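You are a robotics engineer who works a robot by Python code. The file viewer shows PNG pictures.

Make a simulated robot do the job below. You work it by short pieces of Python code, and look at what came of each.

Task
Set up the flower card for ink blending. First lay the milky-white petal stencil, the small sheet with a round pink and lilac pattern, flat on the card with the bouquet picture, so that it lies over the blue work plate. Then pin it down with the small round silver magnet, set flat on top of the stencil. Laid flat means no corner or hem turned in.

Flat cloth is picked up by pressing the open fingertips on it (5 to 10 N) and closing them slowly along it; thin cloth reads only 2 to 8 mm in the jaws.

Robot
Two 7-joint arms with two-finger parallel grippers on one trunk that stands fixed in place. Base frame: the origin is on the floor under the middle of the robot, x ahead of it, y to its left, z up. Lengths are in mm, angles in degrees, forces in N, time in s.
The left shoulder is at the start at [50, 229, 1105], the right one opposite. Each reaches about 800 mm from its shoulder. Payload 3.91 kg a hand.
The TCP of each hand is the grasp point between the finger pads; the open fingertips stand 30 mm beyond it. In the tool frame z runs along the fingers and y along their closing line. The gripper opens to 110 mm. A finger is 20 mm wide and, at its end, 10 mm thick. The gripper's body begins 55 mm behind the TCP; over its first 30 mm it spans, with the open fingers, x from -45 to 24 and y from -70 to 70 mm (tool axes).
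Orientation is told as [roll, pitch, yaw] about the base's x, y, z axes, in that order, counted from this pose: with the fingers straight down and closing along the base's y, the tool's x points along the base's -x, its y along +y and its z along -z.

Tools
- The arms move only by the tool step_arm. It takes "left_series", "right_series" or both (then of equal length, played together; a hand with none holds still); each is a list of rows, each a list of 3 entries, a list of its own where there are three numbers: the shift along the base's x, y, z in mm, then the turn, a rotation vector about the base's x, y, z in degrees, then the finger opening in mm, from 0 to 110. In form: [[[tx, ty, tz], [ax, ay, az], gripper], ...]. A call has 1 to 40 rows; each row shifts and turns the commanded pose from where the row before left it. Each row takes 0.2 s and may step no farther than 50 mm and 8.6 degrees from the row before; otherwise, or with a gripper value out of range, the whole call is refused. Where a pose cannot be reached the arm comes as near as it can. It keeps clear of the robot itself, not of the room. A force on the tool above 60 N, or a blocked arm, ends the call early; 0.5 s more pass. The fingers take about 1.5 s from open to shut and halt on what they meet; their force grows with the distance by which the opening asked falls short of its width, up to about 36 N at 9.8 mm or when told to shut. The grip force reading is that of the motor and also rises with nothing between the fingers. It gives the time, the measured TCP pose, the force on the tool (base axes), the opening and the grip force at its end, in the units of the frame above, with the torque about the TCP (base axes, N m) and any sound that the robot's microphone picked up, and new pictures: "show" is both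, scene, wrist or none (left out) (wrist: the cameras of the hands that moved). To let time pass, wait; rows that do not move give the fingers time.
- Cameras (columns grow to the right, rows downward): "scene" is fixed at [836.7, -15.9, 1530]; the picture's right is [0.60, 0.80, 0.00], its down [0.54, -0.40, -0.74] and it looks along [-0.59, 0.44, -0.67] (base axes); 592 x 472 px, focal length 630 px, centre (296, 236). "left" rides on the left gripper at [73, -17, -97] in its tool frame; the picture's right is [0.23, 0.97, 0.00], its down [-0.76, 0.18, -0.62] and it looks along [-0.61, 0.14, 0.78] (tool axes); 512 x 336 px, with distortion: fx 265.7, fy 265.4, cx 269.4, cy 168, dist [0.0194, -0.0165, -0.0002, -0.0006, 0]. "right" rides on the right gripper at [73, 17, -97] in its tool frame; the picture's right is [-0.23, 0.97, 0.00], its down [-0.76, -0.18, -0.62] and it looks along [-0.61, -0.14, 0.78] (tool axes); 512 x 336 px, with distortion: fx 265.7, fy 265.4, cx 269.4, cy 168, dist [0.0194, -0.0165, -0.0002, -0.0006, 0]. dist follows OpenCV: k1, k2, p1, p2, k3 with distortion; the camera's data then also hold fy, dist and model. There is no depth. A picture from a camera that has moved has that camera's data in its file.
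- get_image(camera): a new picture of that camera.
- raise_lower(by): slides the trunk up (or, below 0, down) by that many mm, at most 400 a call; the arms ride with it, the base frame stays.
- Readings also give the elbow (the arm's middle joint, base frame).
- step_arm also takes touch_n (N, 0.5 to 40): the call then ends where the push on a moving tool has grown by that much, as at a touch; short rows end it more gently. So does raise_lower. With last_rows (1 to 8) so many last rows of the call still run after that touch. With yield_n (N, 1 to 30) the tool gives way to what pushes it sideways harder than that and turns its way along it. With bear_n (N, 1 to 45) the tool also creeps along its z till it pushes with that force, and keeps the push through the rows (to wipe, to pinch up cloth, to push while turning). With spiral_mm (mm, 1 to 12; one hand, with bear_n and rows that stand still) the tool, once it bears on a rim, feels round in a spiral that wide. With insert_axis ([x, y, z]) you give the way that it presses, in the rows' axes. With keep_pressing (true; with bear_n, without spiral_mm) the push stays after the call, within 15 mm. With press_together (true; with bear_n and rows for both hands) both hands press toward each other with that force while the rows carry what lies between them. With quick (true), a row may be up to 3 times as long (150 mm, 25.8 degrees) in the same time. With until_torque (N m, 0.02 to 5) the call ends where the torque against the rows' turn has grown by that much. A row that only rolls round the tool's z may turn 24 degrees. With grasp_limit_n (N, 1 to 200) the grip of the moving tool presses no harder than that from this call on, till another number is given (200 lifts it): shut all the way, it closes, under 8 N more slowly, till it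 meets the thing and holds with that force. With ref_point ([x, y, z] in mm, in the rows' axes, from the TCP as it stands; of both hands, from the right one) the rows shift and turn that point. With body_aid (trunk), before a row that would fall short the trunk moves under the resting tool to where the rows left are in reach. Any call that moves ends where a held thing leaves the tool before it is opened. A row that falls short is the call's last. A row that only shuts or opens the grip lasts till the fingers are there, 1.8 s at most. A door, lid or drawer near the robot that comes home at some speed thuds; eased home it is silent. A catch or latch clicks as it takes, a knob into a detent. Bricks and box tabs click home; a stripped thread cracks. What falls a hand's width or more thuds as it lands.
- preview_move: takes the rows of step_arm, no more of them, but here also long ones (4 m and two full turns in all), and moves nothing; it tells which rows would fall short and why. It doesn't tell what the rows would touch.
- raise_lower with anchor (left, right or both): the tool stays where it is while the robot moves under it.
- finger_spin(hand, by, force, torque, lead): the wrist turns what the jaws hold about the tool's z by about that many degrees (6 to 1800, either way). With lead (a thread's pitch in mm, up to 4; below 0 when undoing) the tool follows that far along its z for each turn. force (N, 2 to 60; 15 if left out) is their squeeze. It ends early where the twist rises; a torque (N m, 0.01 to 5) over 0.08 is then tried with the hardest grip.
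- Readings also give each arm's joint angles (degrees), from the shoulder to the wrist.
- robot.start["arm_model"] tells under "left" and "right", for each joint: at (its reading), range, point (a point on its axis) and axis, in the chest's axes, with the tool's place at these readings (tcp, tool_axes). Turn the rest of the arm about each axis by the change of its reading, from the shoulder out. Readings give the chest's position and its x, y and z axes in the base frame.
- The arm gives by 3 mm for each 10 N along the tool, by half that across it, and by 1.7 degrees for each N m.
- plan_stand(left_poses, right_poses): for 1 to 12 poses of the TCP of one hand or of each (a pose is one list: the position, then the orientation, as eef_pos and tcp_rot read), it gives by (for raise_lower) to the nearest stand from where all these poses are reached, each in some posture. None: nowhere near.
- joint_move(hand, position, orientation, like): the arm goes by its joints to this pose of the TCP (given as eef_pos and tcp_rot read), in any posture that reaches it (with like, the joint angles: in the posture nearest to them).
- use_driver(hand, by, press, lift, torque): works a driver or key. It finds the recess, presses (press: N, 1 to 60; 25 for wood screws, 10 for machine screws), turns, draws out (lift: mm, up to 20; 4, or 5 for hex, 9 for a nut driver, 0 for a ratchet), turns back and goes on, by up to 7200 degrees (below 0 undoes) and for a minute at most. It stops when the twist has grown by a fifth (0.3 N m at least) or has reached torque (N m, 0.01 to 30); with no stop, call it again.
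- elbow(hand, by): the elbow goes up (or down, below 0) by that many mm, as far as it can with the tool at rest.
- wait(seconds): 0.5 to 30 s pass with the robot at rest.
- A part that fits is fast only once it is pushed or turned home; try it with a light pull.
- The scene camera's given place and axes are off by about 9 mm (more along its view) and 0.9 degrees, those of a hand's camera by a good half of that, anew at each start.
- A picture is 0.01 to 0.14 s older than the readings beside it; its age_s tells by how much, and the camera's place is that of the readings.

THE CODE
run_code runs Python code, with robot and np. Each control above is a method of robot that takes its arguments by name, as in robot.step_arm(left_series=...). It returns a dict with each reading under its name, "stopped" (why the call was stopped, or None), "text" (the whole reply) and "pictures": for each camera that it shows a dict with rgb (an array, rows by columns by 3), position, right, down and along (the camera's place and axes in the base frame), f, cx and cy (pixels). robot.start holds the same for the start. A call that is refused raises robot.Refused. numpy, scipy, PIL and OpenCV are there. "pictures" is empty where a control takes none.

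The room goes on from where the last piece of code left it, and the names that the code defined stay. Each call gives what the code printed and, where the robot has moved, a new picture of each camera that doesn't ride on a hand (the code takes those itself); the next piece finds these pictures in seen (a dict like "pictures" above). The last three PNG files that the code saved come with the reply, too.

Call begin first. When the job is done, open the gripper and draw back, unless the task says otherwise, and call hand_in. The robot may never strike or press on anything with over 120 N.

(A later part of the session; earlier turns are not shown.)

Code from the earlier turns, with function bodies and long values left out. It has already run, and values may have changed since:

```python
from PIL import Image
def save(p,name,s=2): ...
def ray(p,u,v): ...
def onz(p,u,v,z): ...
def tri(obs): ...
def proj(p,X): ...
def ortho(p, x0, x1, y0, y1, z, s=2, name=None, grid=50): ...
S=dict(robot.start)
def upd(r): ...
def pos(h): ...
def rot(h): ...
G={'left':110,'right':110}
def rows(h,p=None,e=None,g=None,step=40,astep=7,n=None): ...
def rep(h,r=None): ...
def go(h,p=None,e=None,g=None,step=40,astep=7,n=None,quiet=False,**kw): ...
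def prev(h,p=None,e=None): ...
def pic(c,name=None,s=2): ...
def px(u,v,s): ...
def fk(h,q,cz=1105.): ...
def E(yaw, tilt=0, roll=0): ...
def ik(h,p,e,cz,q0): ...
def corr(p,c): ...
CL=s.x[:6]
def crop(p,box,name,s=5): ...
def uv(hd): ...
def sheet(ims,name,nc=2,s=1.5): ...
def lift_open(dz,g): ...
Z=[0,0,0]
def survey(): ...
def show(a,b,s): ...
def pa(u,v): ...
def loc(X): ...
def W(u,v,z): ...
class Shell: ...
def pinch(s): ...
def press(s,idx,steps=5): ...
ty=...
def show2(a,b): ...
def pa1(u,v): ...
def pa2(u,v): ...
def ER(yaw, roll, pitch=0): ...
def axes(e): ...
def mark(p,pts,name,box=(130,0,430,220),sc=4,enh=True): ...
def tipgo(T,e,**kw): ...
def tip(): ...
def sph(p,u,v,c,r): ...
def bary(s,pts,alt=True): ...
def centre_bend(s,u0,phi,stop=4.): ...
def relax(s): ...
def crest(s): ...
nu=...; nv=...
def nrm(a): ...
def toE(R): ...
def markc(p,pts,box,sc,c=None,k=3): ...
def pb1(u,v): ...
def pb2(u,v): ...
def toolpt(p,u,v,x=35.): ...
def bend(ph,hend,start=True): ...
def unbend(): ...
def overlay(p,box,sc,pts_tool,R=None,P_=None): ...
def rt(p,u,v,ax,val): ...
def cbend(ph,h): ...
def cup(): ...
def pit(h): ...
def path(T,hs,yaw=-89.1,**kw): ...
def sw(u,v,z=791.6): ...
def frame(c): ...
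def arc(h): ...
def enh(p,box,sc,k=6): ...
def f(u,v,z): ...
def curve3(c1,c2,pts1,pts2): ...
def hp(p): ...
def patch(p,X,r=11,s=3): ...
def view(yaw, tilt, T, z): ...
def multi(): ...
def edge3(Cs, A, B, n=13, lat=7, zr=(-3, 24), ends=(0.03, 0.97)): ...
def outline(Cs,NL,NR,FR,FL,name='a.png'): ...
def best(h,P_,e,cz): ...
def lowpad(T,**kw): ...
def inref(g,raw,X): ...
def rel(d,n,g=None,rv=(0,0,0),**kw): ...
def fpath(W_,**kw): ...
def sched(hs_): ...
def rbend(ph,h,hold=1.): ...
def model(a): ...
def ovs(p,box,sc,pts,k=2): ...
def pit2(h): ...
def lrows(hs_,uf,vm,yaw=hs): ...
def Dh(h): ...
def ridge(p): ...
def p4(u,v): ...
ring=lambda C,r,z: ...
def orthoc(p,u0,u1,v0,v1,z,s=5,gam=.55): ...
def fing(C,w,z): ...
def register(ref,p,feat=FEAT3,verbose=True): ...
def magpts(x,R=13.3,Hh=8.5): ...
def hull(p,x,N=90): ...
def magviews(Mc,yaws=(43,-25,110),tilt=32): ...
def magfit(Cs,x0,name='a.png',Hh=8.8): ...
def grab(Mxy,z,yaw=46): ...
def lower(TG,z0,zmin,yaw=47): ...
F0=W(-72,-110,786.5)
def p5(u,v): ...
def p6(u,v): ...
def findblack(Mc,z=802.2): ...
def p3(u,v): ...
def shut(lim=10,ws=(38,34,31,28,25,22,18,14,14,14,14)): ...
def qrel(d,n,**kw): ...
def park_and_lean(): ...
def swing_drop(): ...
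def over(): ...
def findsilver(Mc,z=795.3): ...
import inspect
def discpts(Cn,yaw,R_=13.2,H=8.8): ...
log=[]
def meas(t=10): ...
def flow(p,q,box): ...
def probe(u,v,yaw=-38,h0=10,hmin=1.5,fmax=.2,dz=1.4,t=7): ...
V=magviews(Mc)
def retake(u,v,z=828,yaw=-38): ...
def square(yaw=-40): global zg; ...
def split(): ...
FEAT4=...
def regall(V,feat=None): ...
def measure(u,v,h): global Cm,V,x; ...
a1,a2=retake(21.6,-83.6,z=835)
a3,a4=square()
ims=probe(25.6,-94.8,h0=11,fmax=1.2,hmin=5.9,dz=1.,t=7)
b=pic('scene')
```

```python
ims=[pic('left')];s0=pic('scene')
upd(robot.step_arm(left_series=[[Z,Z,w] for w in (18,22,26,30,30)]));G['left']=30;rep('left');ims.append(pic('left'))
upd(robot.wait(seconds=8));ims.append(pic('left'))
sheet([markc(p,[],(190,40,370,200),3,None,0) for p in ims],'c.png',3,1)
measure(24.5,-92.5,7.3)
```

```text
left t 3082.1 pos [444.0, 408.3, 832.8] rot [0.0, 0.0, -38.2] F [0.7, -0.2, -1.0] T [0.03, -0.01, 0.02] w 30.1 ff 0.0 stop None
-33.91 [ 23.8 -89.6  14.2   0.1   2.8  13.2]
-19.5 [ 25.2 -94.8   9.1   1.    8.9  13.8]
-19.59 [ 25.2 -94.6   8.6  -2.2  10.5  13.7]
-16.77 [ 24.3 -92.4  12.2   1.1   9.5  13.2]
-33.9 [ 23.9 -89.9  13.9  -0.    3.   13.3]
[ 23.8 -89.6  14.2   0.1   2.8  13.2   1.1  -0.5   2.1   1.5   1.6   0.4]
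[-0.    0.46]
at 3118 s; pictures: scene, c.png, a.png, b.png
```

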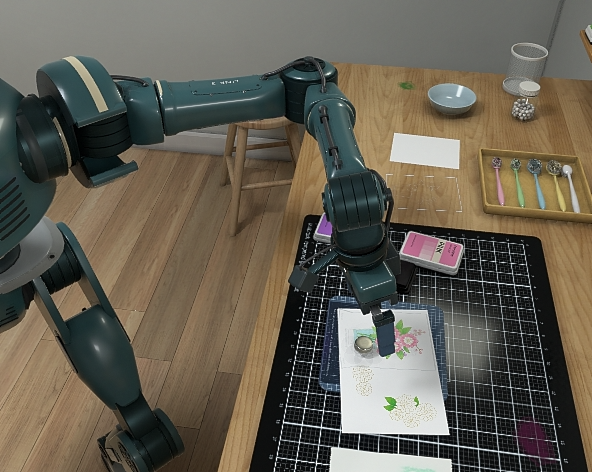

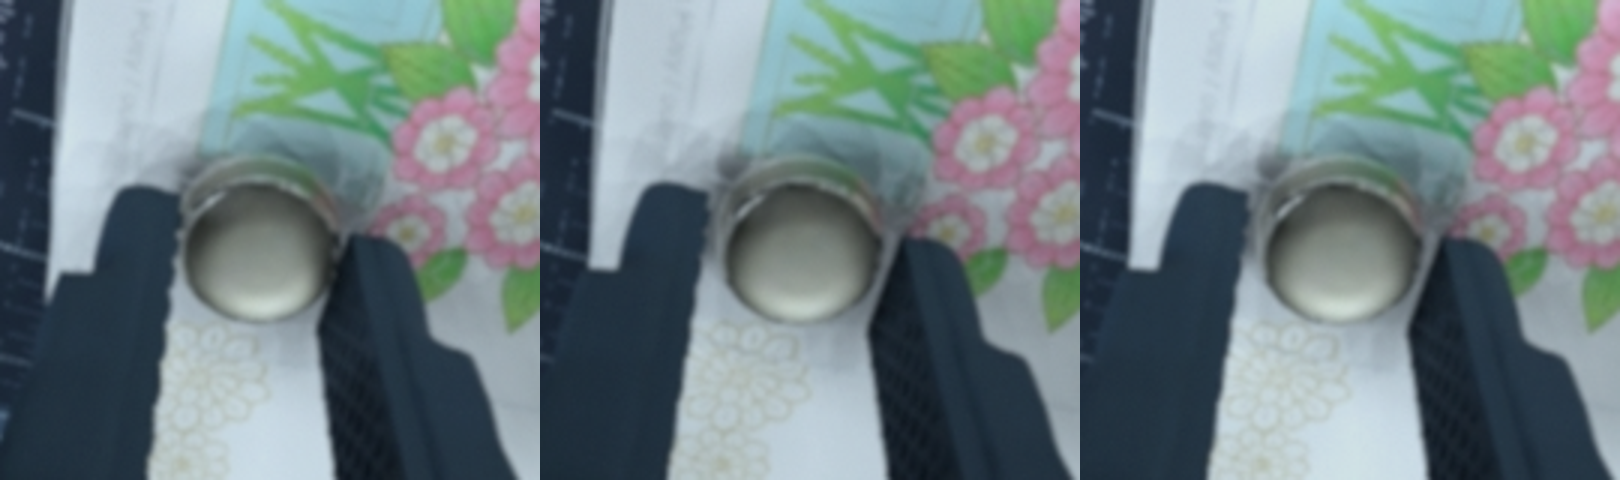

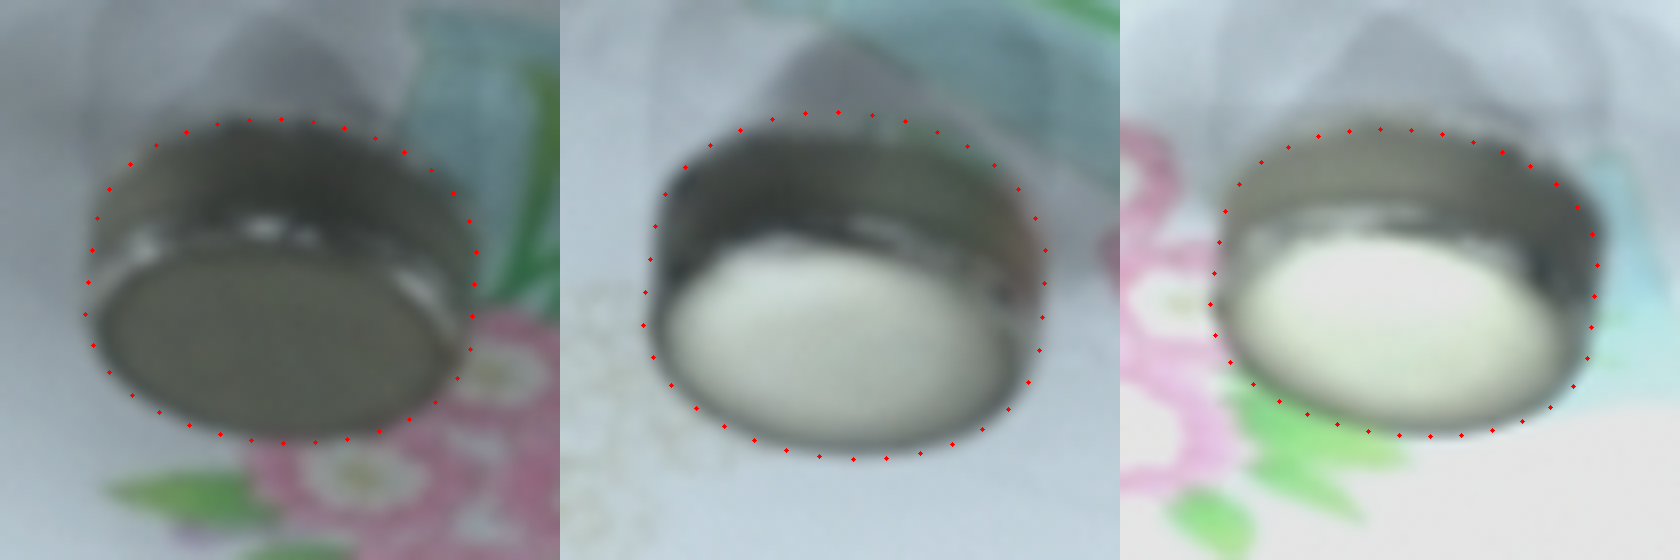

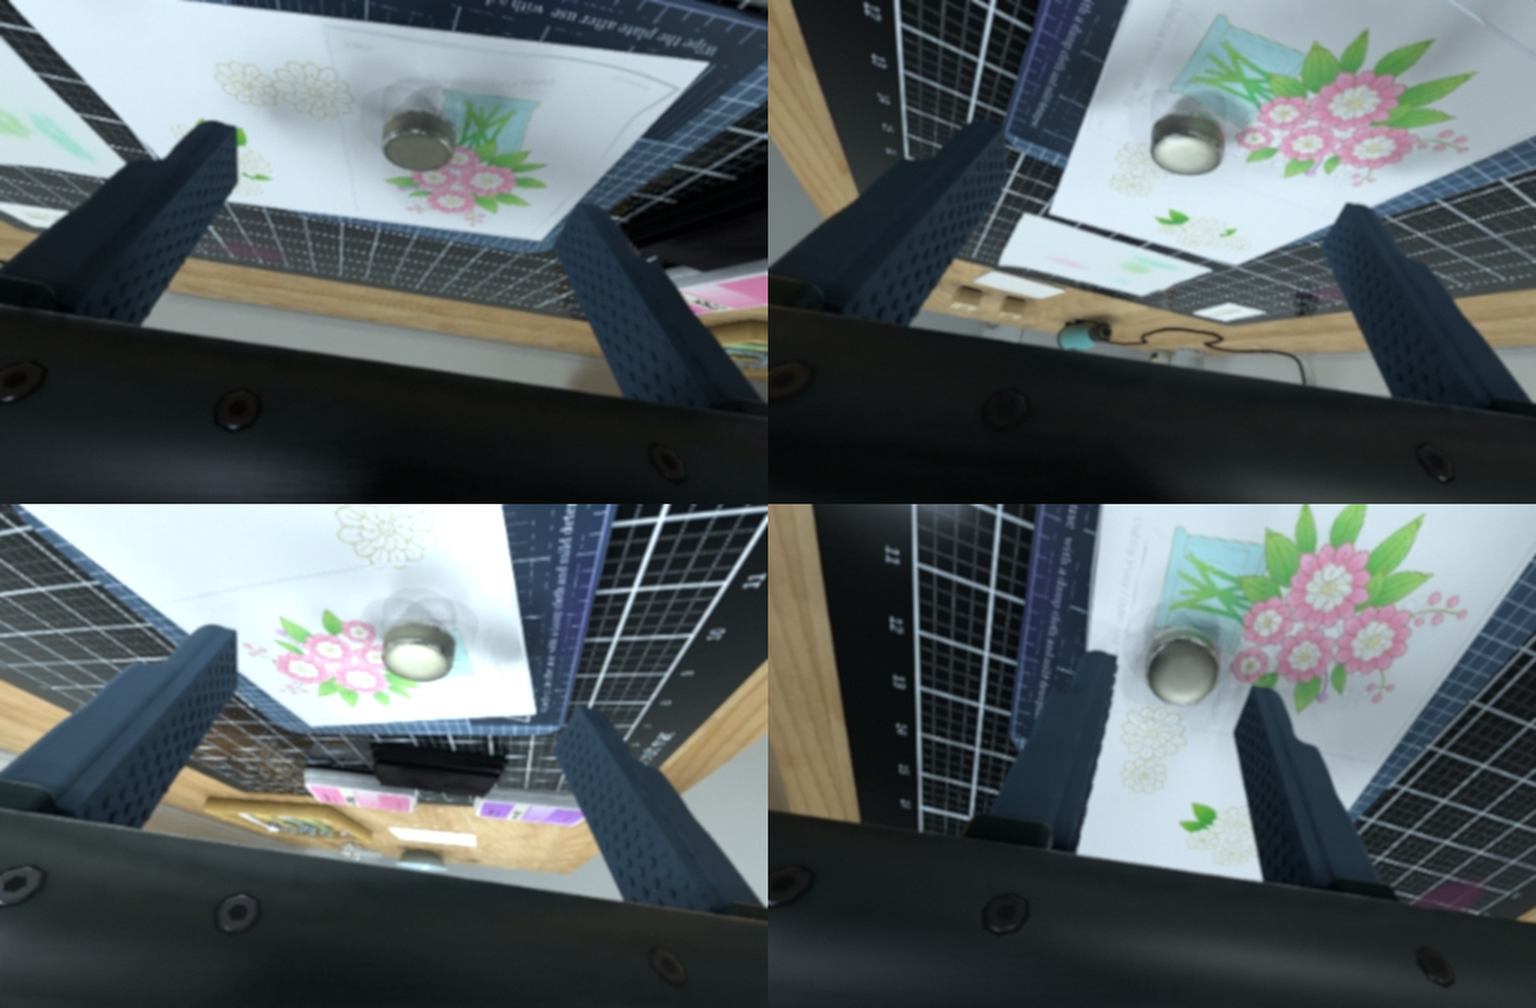

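```python
print('ty',ty,'nu,nv',nu,nv)
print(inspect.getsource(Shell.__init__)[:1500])
go('left',W(-10,-64,890),E(43,10),g=110,step=12,quiet=True)
Cs=multi();FEAT4=[f for f in FEAT4 if f[:2] not in((22,-66),(50,-67),(60,-92))];Cr=regall(Cs)
Image.fromarray(orthoc(Cr[0],-40,160,-145,25,792.5,5,1.3)).save('b.png')
Es=outline(Cr,(-19,-21),(-2,-125),(128,-105),(112,-1))
```

```text
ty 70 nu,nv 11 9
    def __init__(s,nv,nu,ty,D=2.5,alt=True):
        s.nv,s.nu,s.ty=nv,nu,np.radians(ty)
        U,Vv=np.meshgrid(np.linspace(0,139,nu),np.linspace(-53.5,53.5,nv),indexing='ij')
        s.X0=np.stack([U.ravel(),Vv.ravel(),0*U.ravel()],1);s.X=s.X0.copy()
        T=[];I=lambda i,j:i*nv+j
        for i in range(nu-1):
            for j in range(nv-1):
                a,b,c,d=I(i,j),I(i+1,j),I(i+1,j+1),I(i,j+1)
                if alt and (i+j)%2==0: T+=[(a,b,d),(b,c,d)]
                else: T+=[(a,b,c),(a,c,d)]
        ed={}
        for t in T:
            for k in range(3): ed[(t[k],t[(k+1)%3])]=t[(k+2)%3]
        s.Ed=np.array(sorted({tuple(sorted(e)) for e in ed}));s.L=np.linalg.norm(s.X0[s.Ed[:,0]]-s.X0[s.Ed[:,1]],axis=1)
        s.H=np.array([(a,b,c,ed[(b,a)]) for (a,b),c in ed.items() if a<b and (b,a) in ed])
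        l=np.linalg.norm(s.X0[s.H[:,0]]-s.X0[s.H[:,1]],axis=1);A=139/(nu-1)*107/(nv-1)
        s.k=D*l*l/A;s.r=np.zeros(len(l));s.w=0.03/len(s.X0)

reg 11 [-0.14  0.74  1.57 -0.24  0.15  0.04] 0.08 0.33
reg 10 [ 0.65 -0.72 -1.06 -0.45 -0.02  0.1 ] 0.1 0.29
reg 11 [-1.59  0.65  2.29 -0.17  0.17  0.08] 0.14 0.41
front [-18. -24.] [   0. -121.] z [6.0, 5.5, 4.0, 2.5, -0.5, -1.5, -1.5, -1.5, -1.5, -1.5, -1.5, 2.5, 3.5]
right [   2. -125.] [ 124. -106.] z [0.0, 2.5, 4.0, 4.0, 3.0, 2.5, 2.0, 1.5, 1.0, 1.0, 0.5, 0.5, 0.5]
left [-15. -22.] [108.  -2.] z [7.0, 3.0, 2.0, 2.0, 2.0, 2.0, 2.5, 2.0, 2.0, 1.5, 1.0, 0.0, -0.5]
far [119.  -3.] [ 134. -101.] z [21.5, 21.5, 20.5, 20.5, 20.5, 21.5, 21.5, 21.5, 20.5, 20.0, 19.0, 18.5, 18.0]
at 3135 s; pictures: scene, b.png, a.png
```

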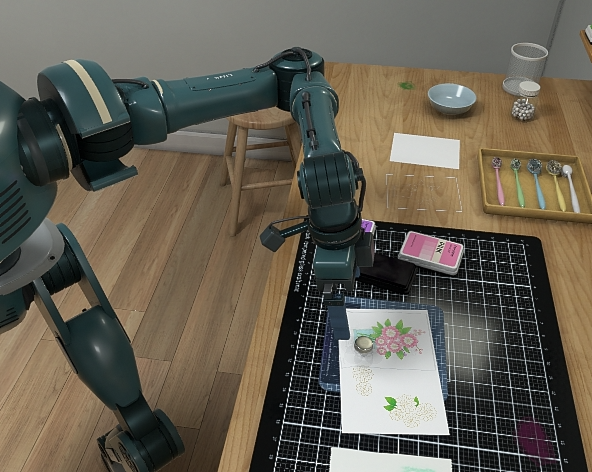

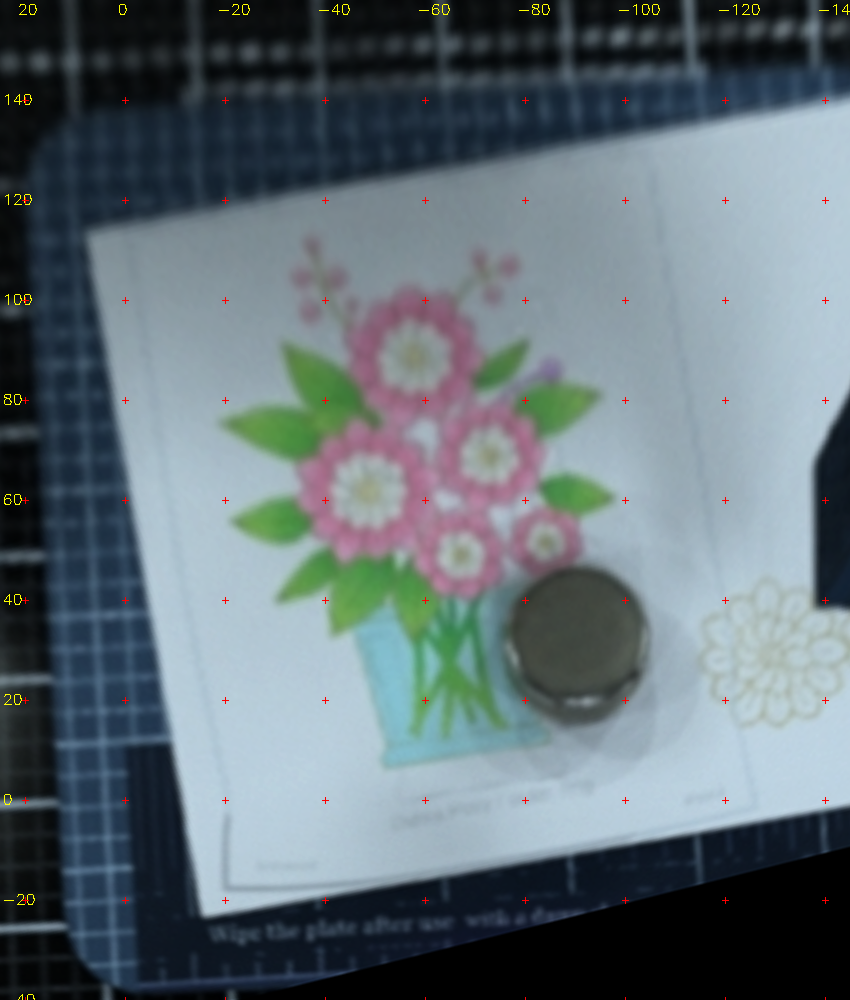

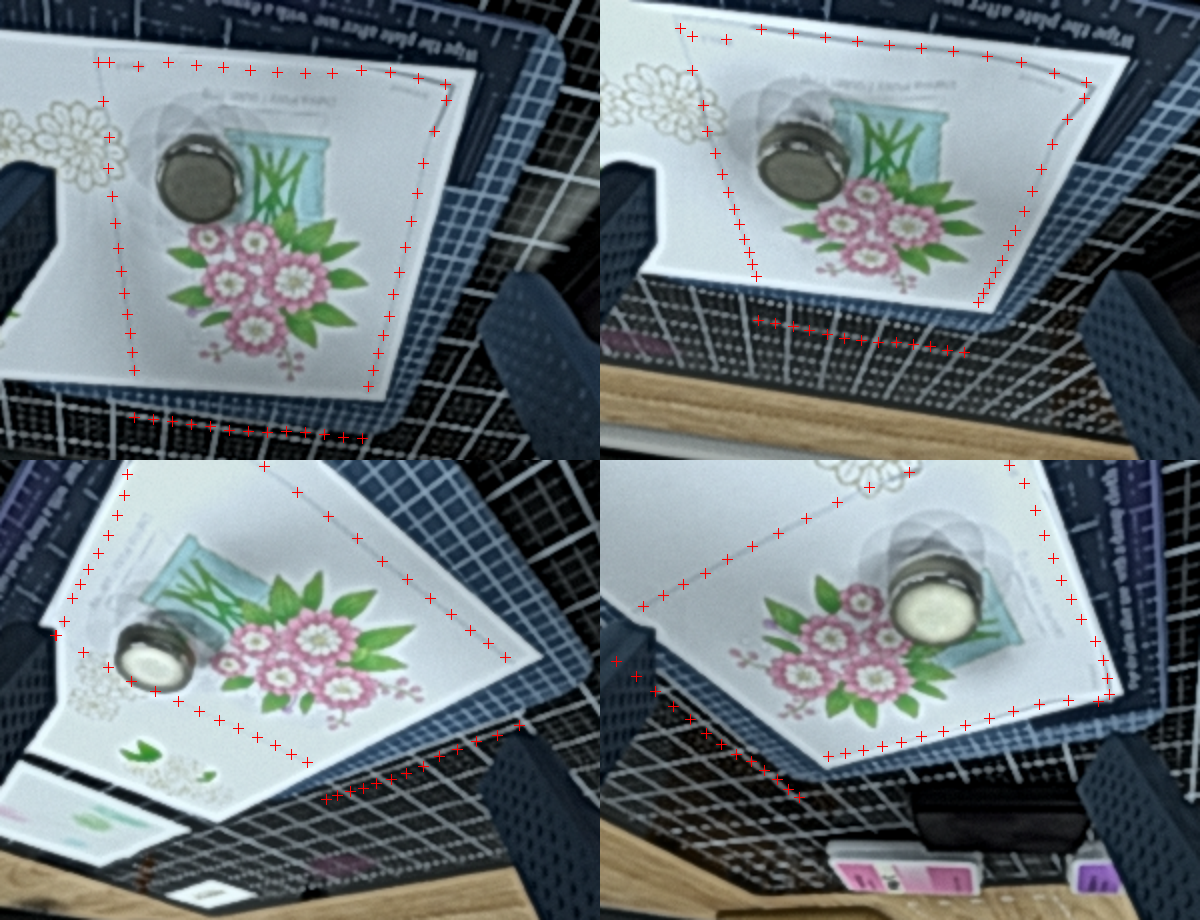

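```python
Cv=[Cr[0]]+Cr[1:]
xx_=magfit(Cv[:4],[24,-90,13],'c.png');print(xx_.round(1))
# bundle: register the close views to the survey view, then fit
Cm2=[]
for p in V:
    try: Cm2.append(register(Cr[0],corr(p,CL),FEAT4))
    except Exception as ex: print('reg failed',ex)
x2=magfit(Cm2,[24,-90,13],'a.png');print(x2.round(1))
```

```text
-37.04 [ 24.2 -89.5  14.8  -0.6   2.2  13.2]
-36.98 [ 23.7 -89.6  15.1  -0.6   2.   13.1]
-36.97 [ 24.3 -89.4  14.4  -0.4   3.9  13.2]
-36.92 [ 23.5 -89.6  15.2   0.1   3.6  13.1]
-36.92 [ 23.8 -89.3  15.2  -0.7  -0.7  13.1]
[ 24.2 -89.5  14.8  -0.6   2.2  13.2   0.4   0.6   0.6   0.4   1.1  -0.1  -0.7   1.7]
reg 11 [-0.9   0.25  2.74 -0.14  0.17  0.17] 0.11 0.4
reg 9 [-0.25 -2.67 -0.93 -0.71 -0.04  0.45] 0.13 0.41
reg 11 [-2.31 -2.07  2.83 -0.56  0.15  0.03] 0.31 1.05
-34.1 [ 24.9 -88.9  13.7  -0.3   1.3  13.2]
-34.11 [ 24.9 -89.2  14.   -0.3   1.4  13.1]
-34.1 [ 24.3 -89.2  14.1  -0.3   1.2  13.1]
-34.1 [ 24.4 -89.3  14.   -0.3   1.2  13.1]
-34.11 [ 24.9 -89.3  14.   -0.3   1.2  13.1]
[ 24.9 -89.3  14.   -0.3   1.2  13.1  -0.1   0.7  -0.3   0.1  -0.1   0.2]
at 3135 s; pictures: c.png, a.png
```

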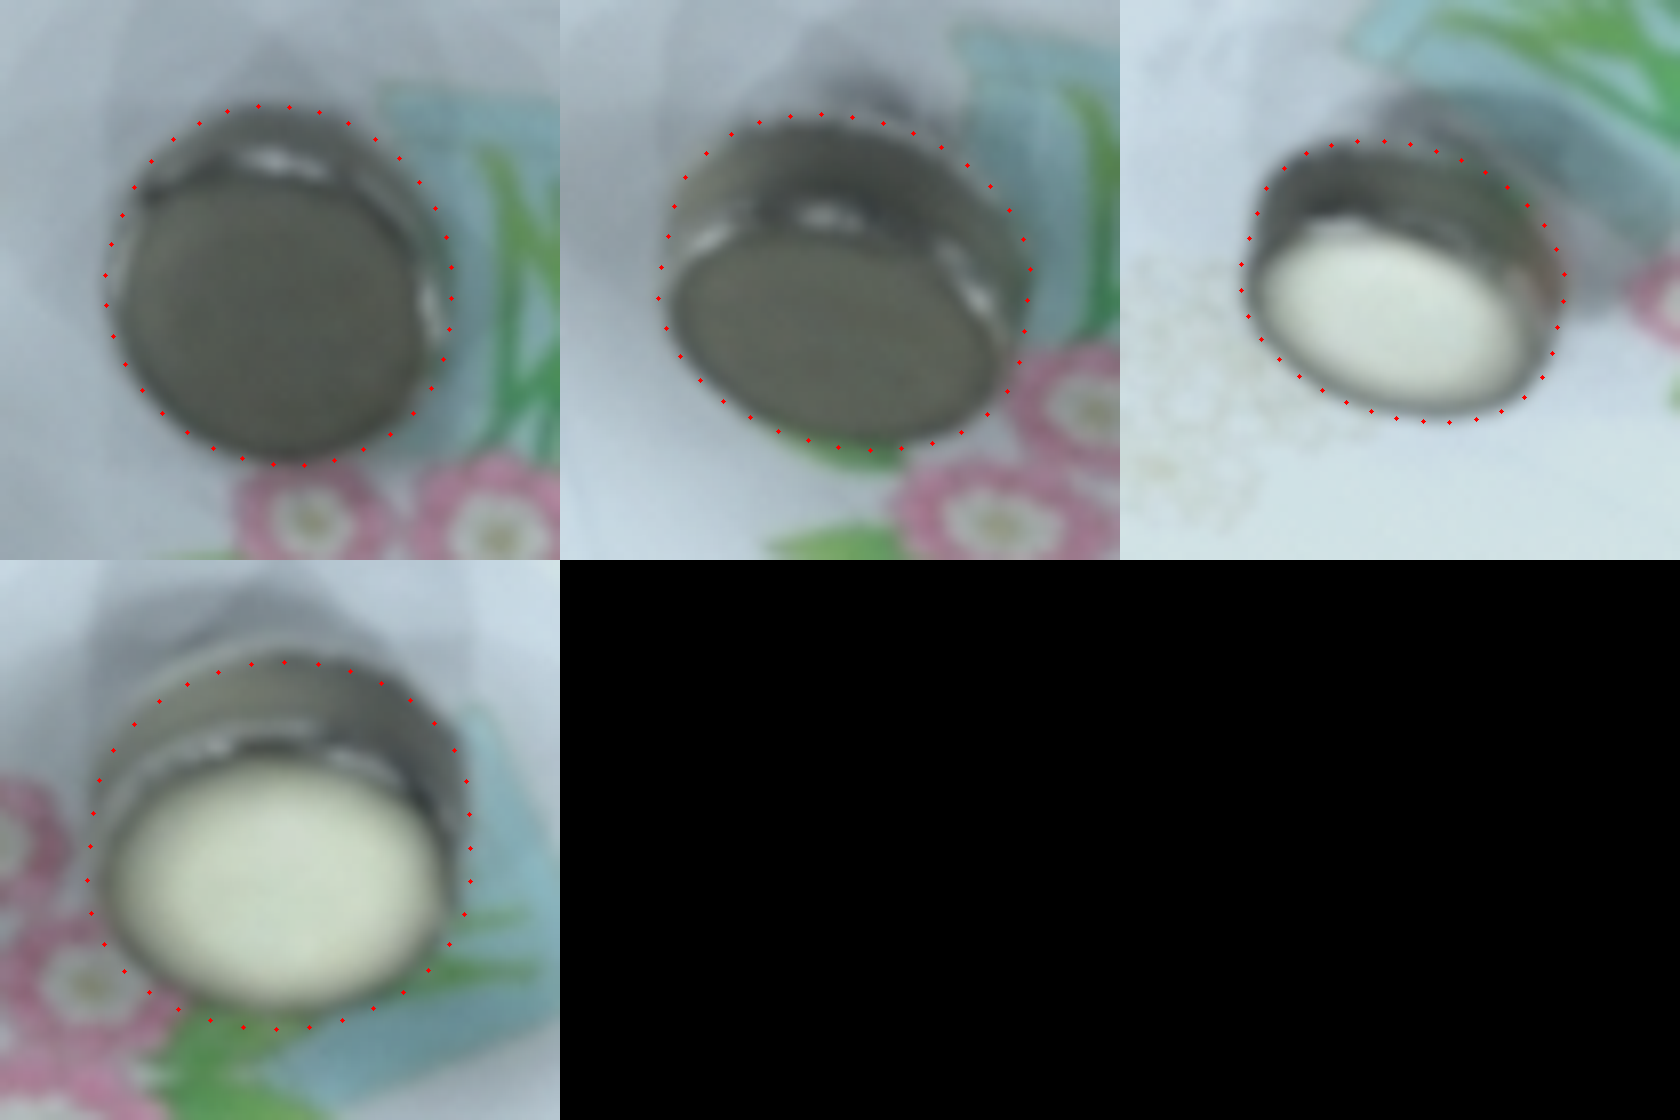

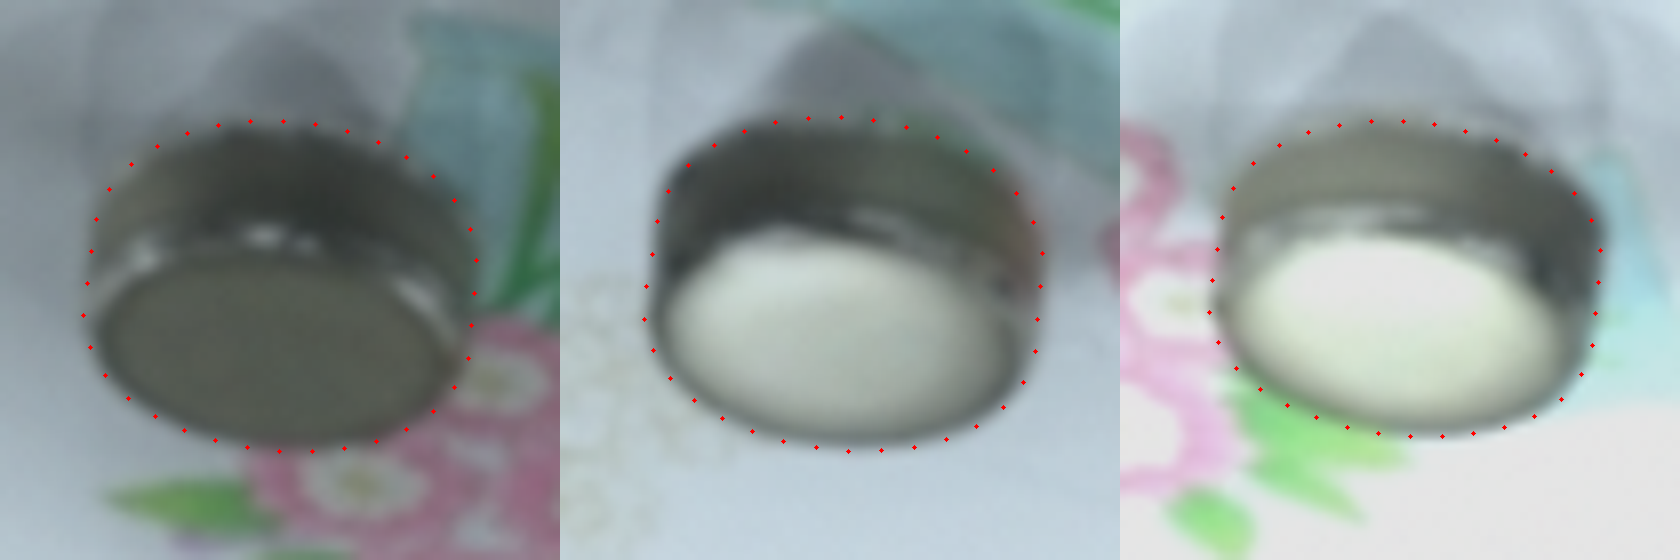

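```python
Mx=W(24.5,-89.5,0)
go('left',Mx+[0,0,880],E(50,0),g=37,step=12,astep=6,quiet=True);upd(robot.wait(seconds=1.5))
go('left',Mx+[0,0,846],step=4,quiet=True);upd(robot.wait(seconds=.8));a1=pic('left')
go('left',Mx+[0,0,835.5],step=.7,touch_n=1.6,quiet=True);go('left',Mx+[0,0,835.5],n=2,quiet=True);upd(robot.wait(seconds=6));Fe=S['left_mean force'][2];print(loc(pos('left')),Fe)
shut(10,(34,31,28,25,22,18,14,14,14,14));zg=pos('left')[2]-5.1-9.5;meas(8);a2=pic('left')
def nl(p):
    return markc(p,[],(380,0,512,150),4,None,3)
ims=[a2]
for k in range(3):
    qrel([0,0,-1.2],5,touch_n=2);meas(6);ims.append(pic('left'))
sheet([markc(p,[],(170,0,512,200),2,None,3) for p in ims],'a.png',2,1.3)
```

```text
[ 22.81 -89.45  43.  ] -0.09
[ 22.8 -89.5  43. ] h 9.5 [ 0.1  -0.04 -0.08]
[ 23.2 -88.9  42.6] h 9.1 [-0.03 -0.04  0.13]
[ 23.2 -89.4  42.5] h 9.0 [-0.02  0.15  0.24]
[ 23.2 -90.2  39.9] h 6.4 [-0.01 -0.04  0.07]
at 3184 s; pictures: scene, a.png
```

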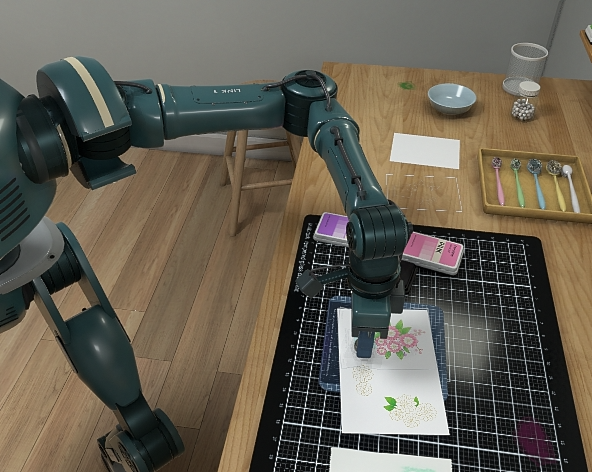

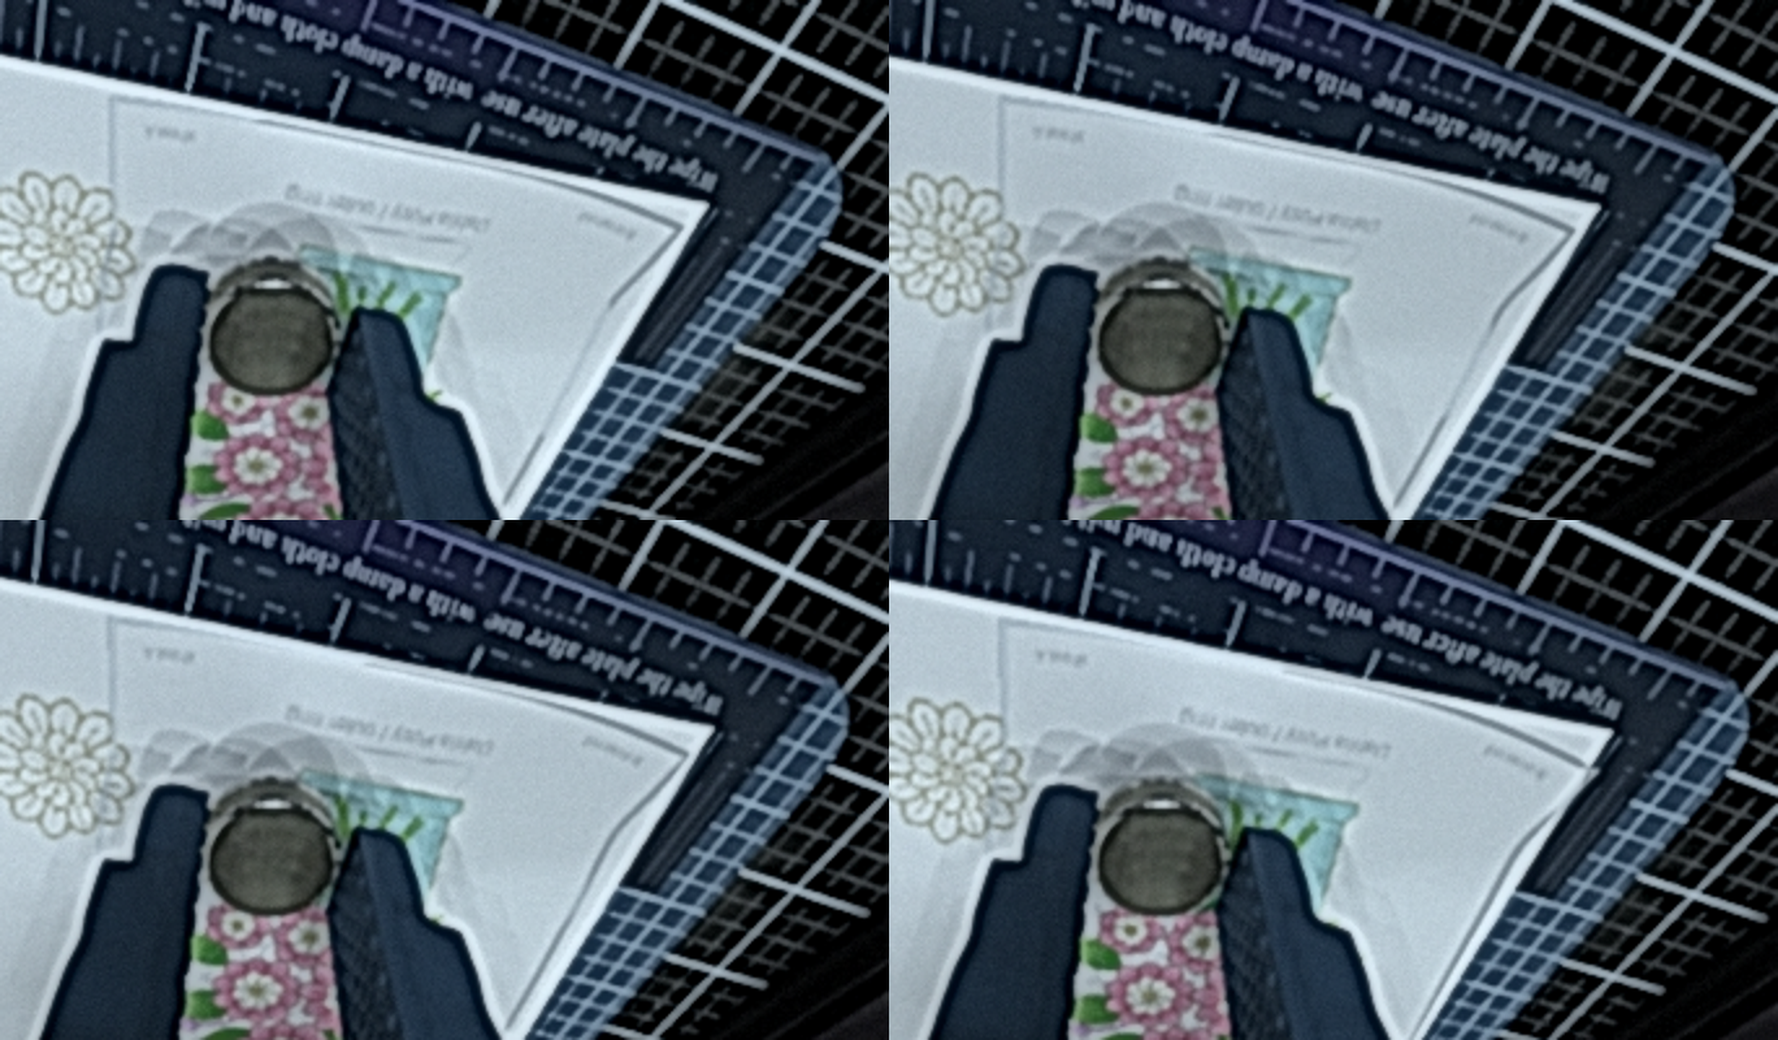

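```python
for p,q,cc in ((ims[0],(431.5,86.5),(170+709/2.6,203/2.6)),(ims[3],(442.7,96.2),(170+(1614-889)/2.6,(731-520)/2.6))):
    c=corr(p,CL);k=loc(onz(c,*cc,791.6));print('card corner',k.round(1))
    for z in (5,8,11,14,17): print('  ',z,(loc(onz(c,*q,791.6+z))-k).round(1))
ims2=[]
for k in range(3):
    qrel([0,0,.5],3);meas(9);ims2.append(pic('left'))
    if log[-1][3]<Fe+.06: break
sheet([markc(p,[],(170,0,512,200),2,None,3) for p in ims2],'a.png',2,1.3)
```

```text
card corner [-25.  -15.1   0. ]
   5 [ 4.7 -5.7  5. ]
   8 [ 4.3 -7.9  8. ]
   11 [  3.9 -10.   11. ]
   14 [  3.5 -12.2  14. ]
   17 [  3.  -14.3  17. ]
card corner [-26. -14.   0.]
   5 [ 6.5 -1.1  5. ]
   8 [ 6.  -3.4  8. ]
   11 [ 5.5 -5.8 11. ]
   14 [ 5.1 -8.1 14. ]
   17 [  4.6 -10.5  17. ]
[ 23.2 -91.6  40.1] h 6.6 [-0.05 -0.02  0.07]
[ 23.2 -91.6  40.1] h 6.6 [ 0.09  0.07 -0.07]
at 3203 s; pictures: scene, a.png
```

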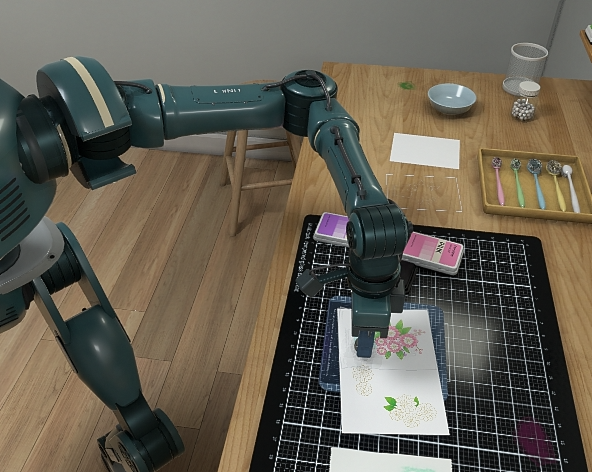

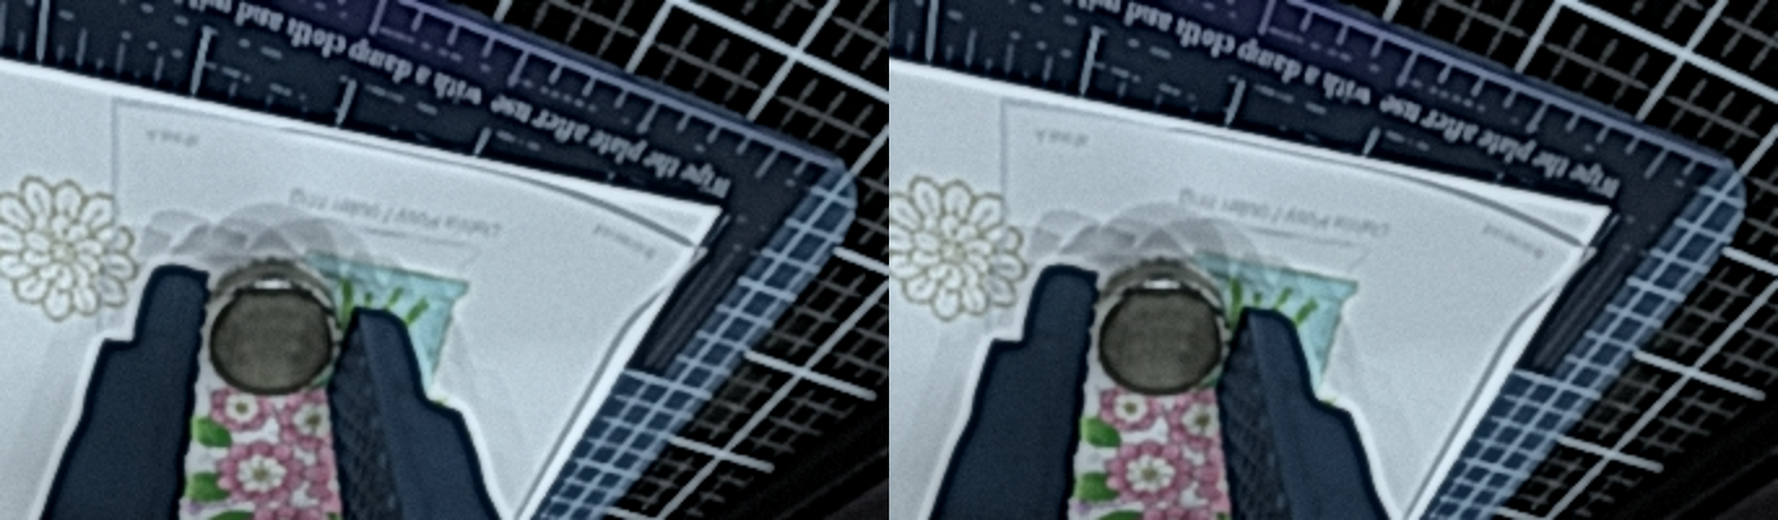

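```python
s0=pic('scene')
upd(robot.step_arm(left_series=[[Z,Z,w] for w in (18,22,26,30,30)]));G['left']=30;upd(robot.wait(seconds=5));a1=pic('left')
upd(robot.step_arm(left_series=[[[0,0,.5],Z,w] for w in (33,36,39,42,42)]));G['left']=42
qrel([0,0,12.],8);qrel([0,0,14.],5);upd(robot.wait(seconds=.8));a2=pic('left')
e=E(50,0);go('left',W(-8,-30,860),e,g=4,step=8,quiet=True);tipgo(W(-8,-30,810),e,step=4,quiet=True);upd(robot.wait(seconds=.8));a3=pic('left')
upd(robot.step_arm(left_series=[[[0,0,-.5],Z,4]]*26,touch_n=1.5));upd(robot.wait(seconds=2));print(S['stopped'],loc(tip()));a4=pic('left')
qrel([0,0,12.],20);qrel([0,0,20.],5)
go('left',W(23,-80,858),e,g=60,step=8,quiet=True);upd(robot.wait(seconds=3));a5=pic('left');print(flow(s0,pic('scene'),(375,384,447,428)))
sheet([markc(p,[],(110,0,482,200),2,None,3) for p in (a1,a2,a3,a4,a5)],'a.png',2,1.15)
```

```text
None [ -8.23 -29.78   8.6 ]
[1.03 0.7 ]
at 3238 s; pictures: scene, a.png
```

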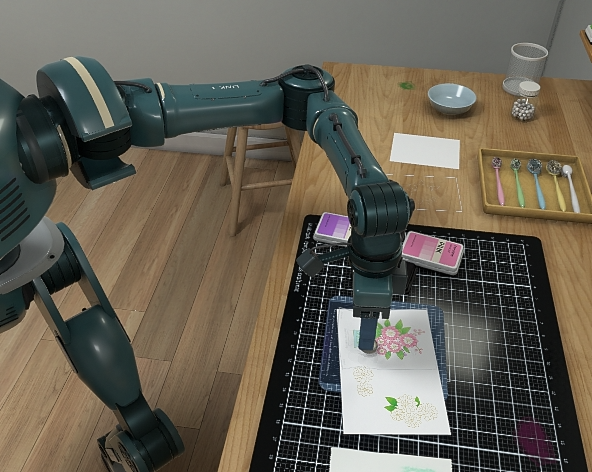

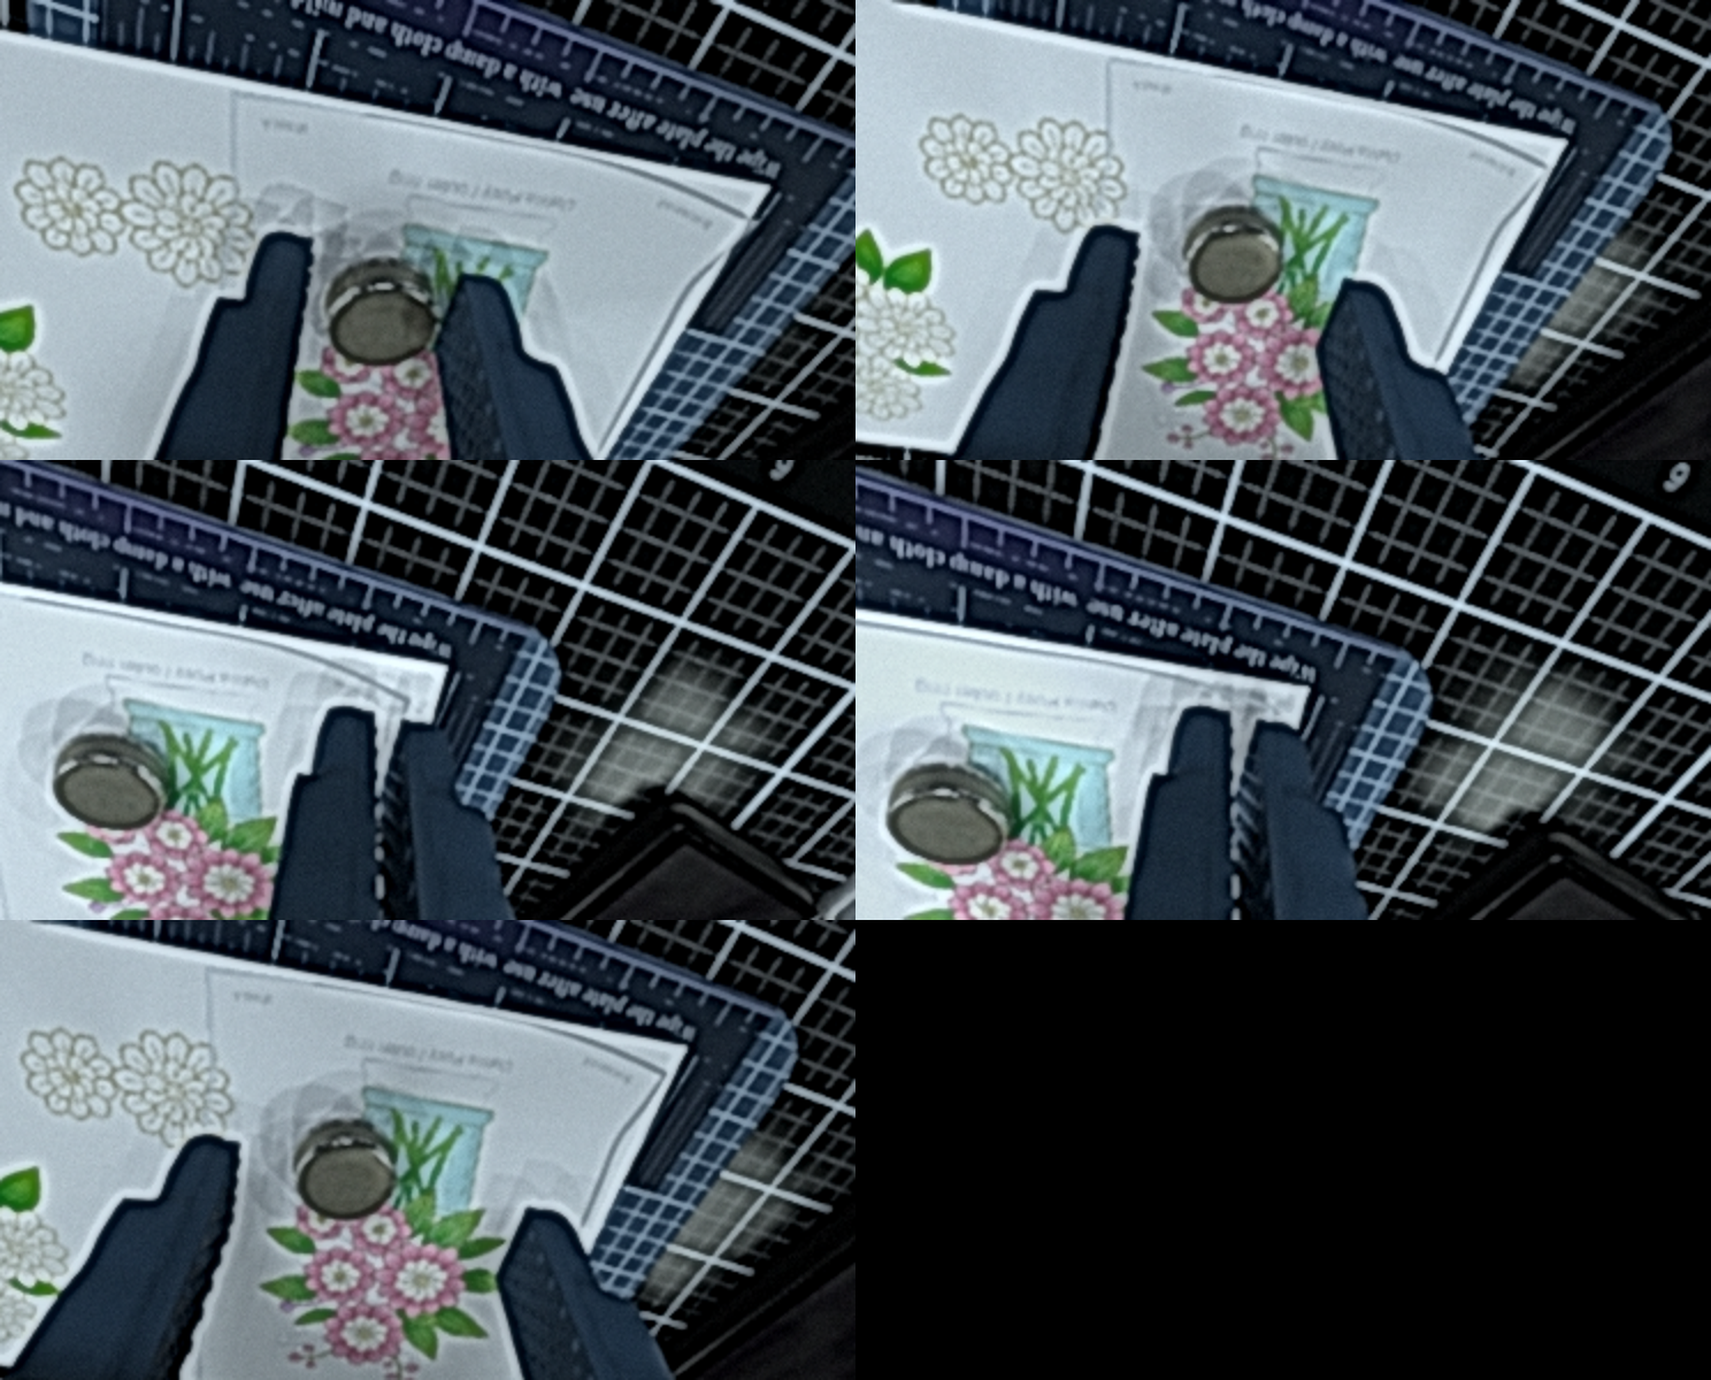

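```python
qrel([0,0,30.],5)
V=magviews(W(31,-84,800));Cm=[register(Cr[0],corr(p,CL),FEAT4[:5]+FEAT4[7:]) if False else corr(p,CL) for p in V]
x=magfit(Cm,[31,-84,9]);print(x.round(1))
```

```text
-30.54 [ 30.1 -83.6   7.2   9.3  11.5  13.1]
-30.54 [ 29.8 -83.6   7.5   9.2  11.3  13.1]
-30.52 [ 30.1 -84.1   7.3   9.5  11.5  13.2]
-30.55 [ 29.9 -83.5   7.6   9.3  11.3  13.1]
-23.47 [ 30.3 -83.6  10.4  11.5   4.   12.4]
[ 29.9 -83.5   7.6   9.3  11.3  13.1  -0.3   1.    2.2   0.7   2.   -1. ]
at 3260 s; pictures: scene, a.png
```

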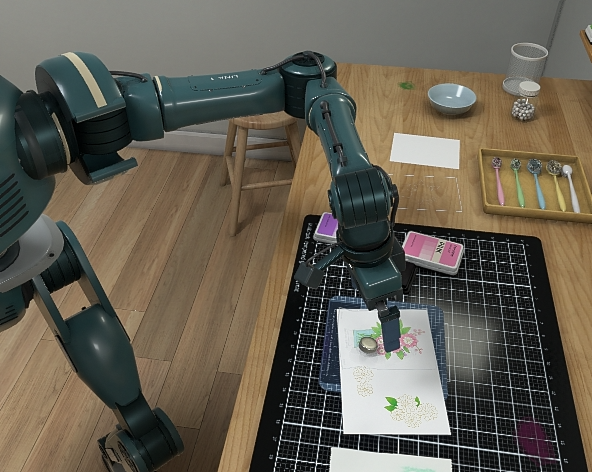

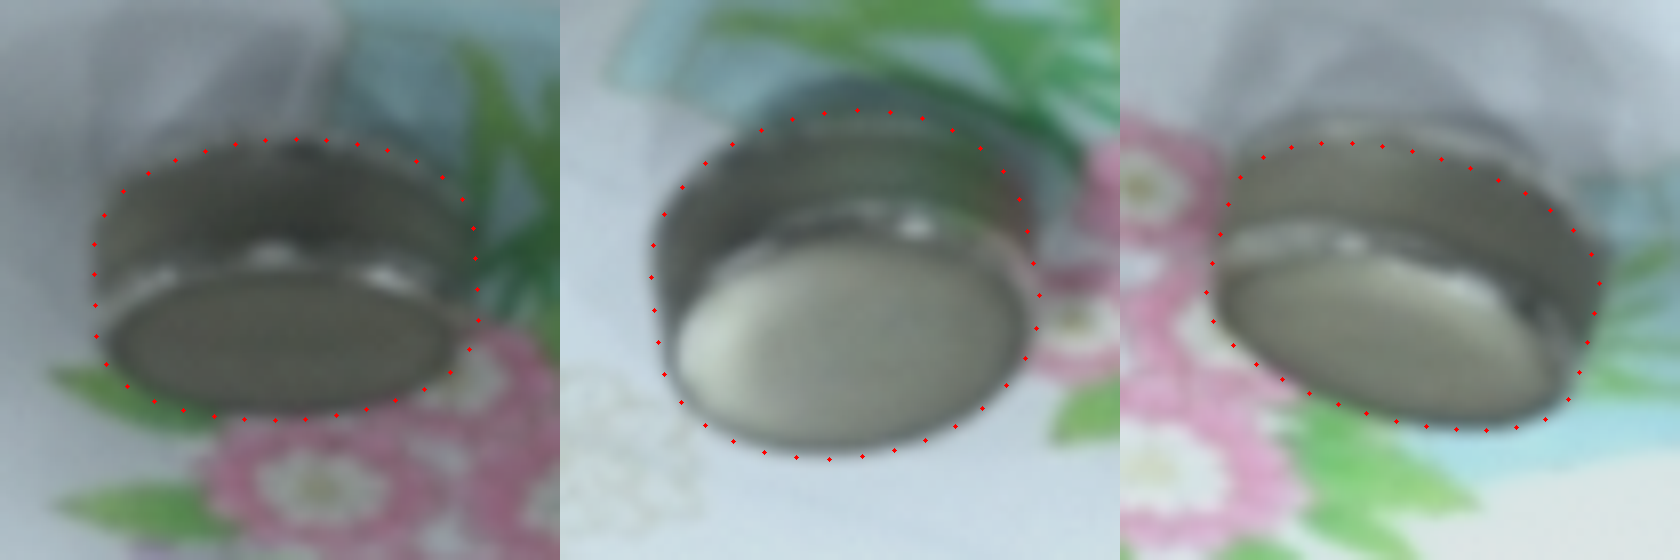

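```python
a1,a2=retake(29.9,-83.6,z=829.5,yaw=90)
a3=pic('left')
go('left',F0*[1,1,0]+[0,0,870],E(50,0),step=12,astep=5,quiet=True);go('left',F0*[1,1,0]+[0,0,830],step=4,quiet=True)
upd(robot.step_arm(left_series=[[[0,0,-.3],Z,14]]*40,touch_n=1.5));rep('left');assert S['stopped']
upd(robot.step_arm(left_series=[[Z,Z,w] for w in (18,22,27,32,38,42,42)]));G['left']=42;upd(robot.wait(seconds=1))
qrel([0,0,18.],8);upd(robot.wait(seconds=.8));a4=pic('left')
sheet([markc(p,[],(190,40,370,200),3,None,0) for p in (a1,a2,a3,a4)],'a.png',2,1)
```

```text
[ 30.06 -82.53  37.7 ]
left t 3287.4 pos [386.1, 332.3, 824.3] rot [0.1, -0.2, 50.1] F [-0.5, -0.1, 0.5] T [-0.03, 0.0, -0.02] w 26.4 ff 9.6 stop stopped in row 25 (left hand): the force on the tool changed by as much as was asked; the commanded pose now lies on the row's line, as far along as the tool got
at 3293 s; pictures: scene, a.png
```

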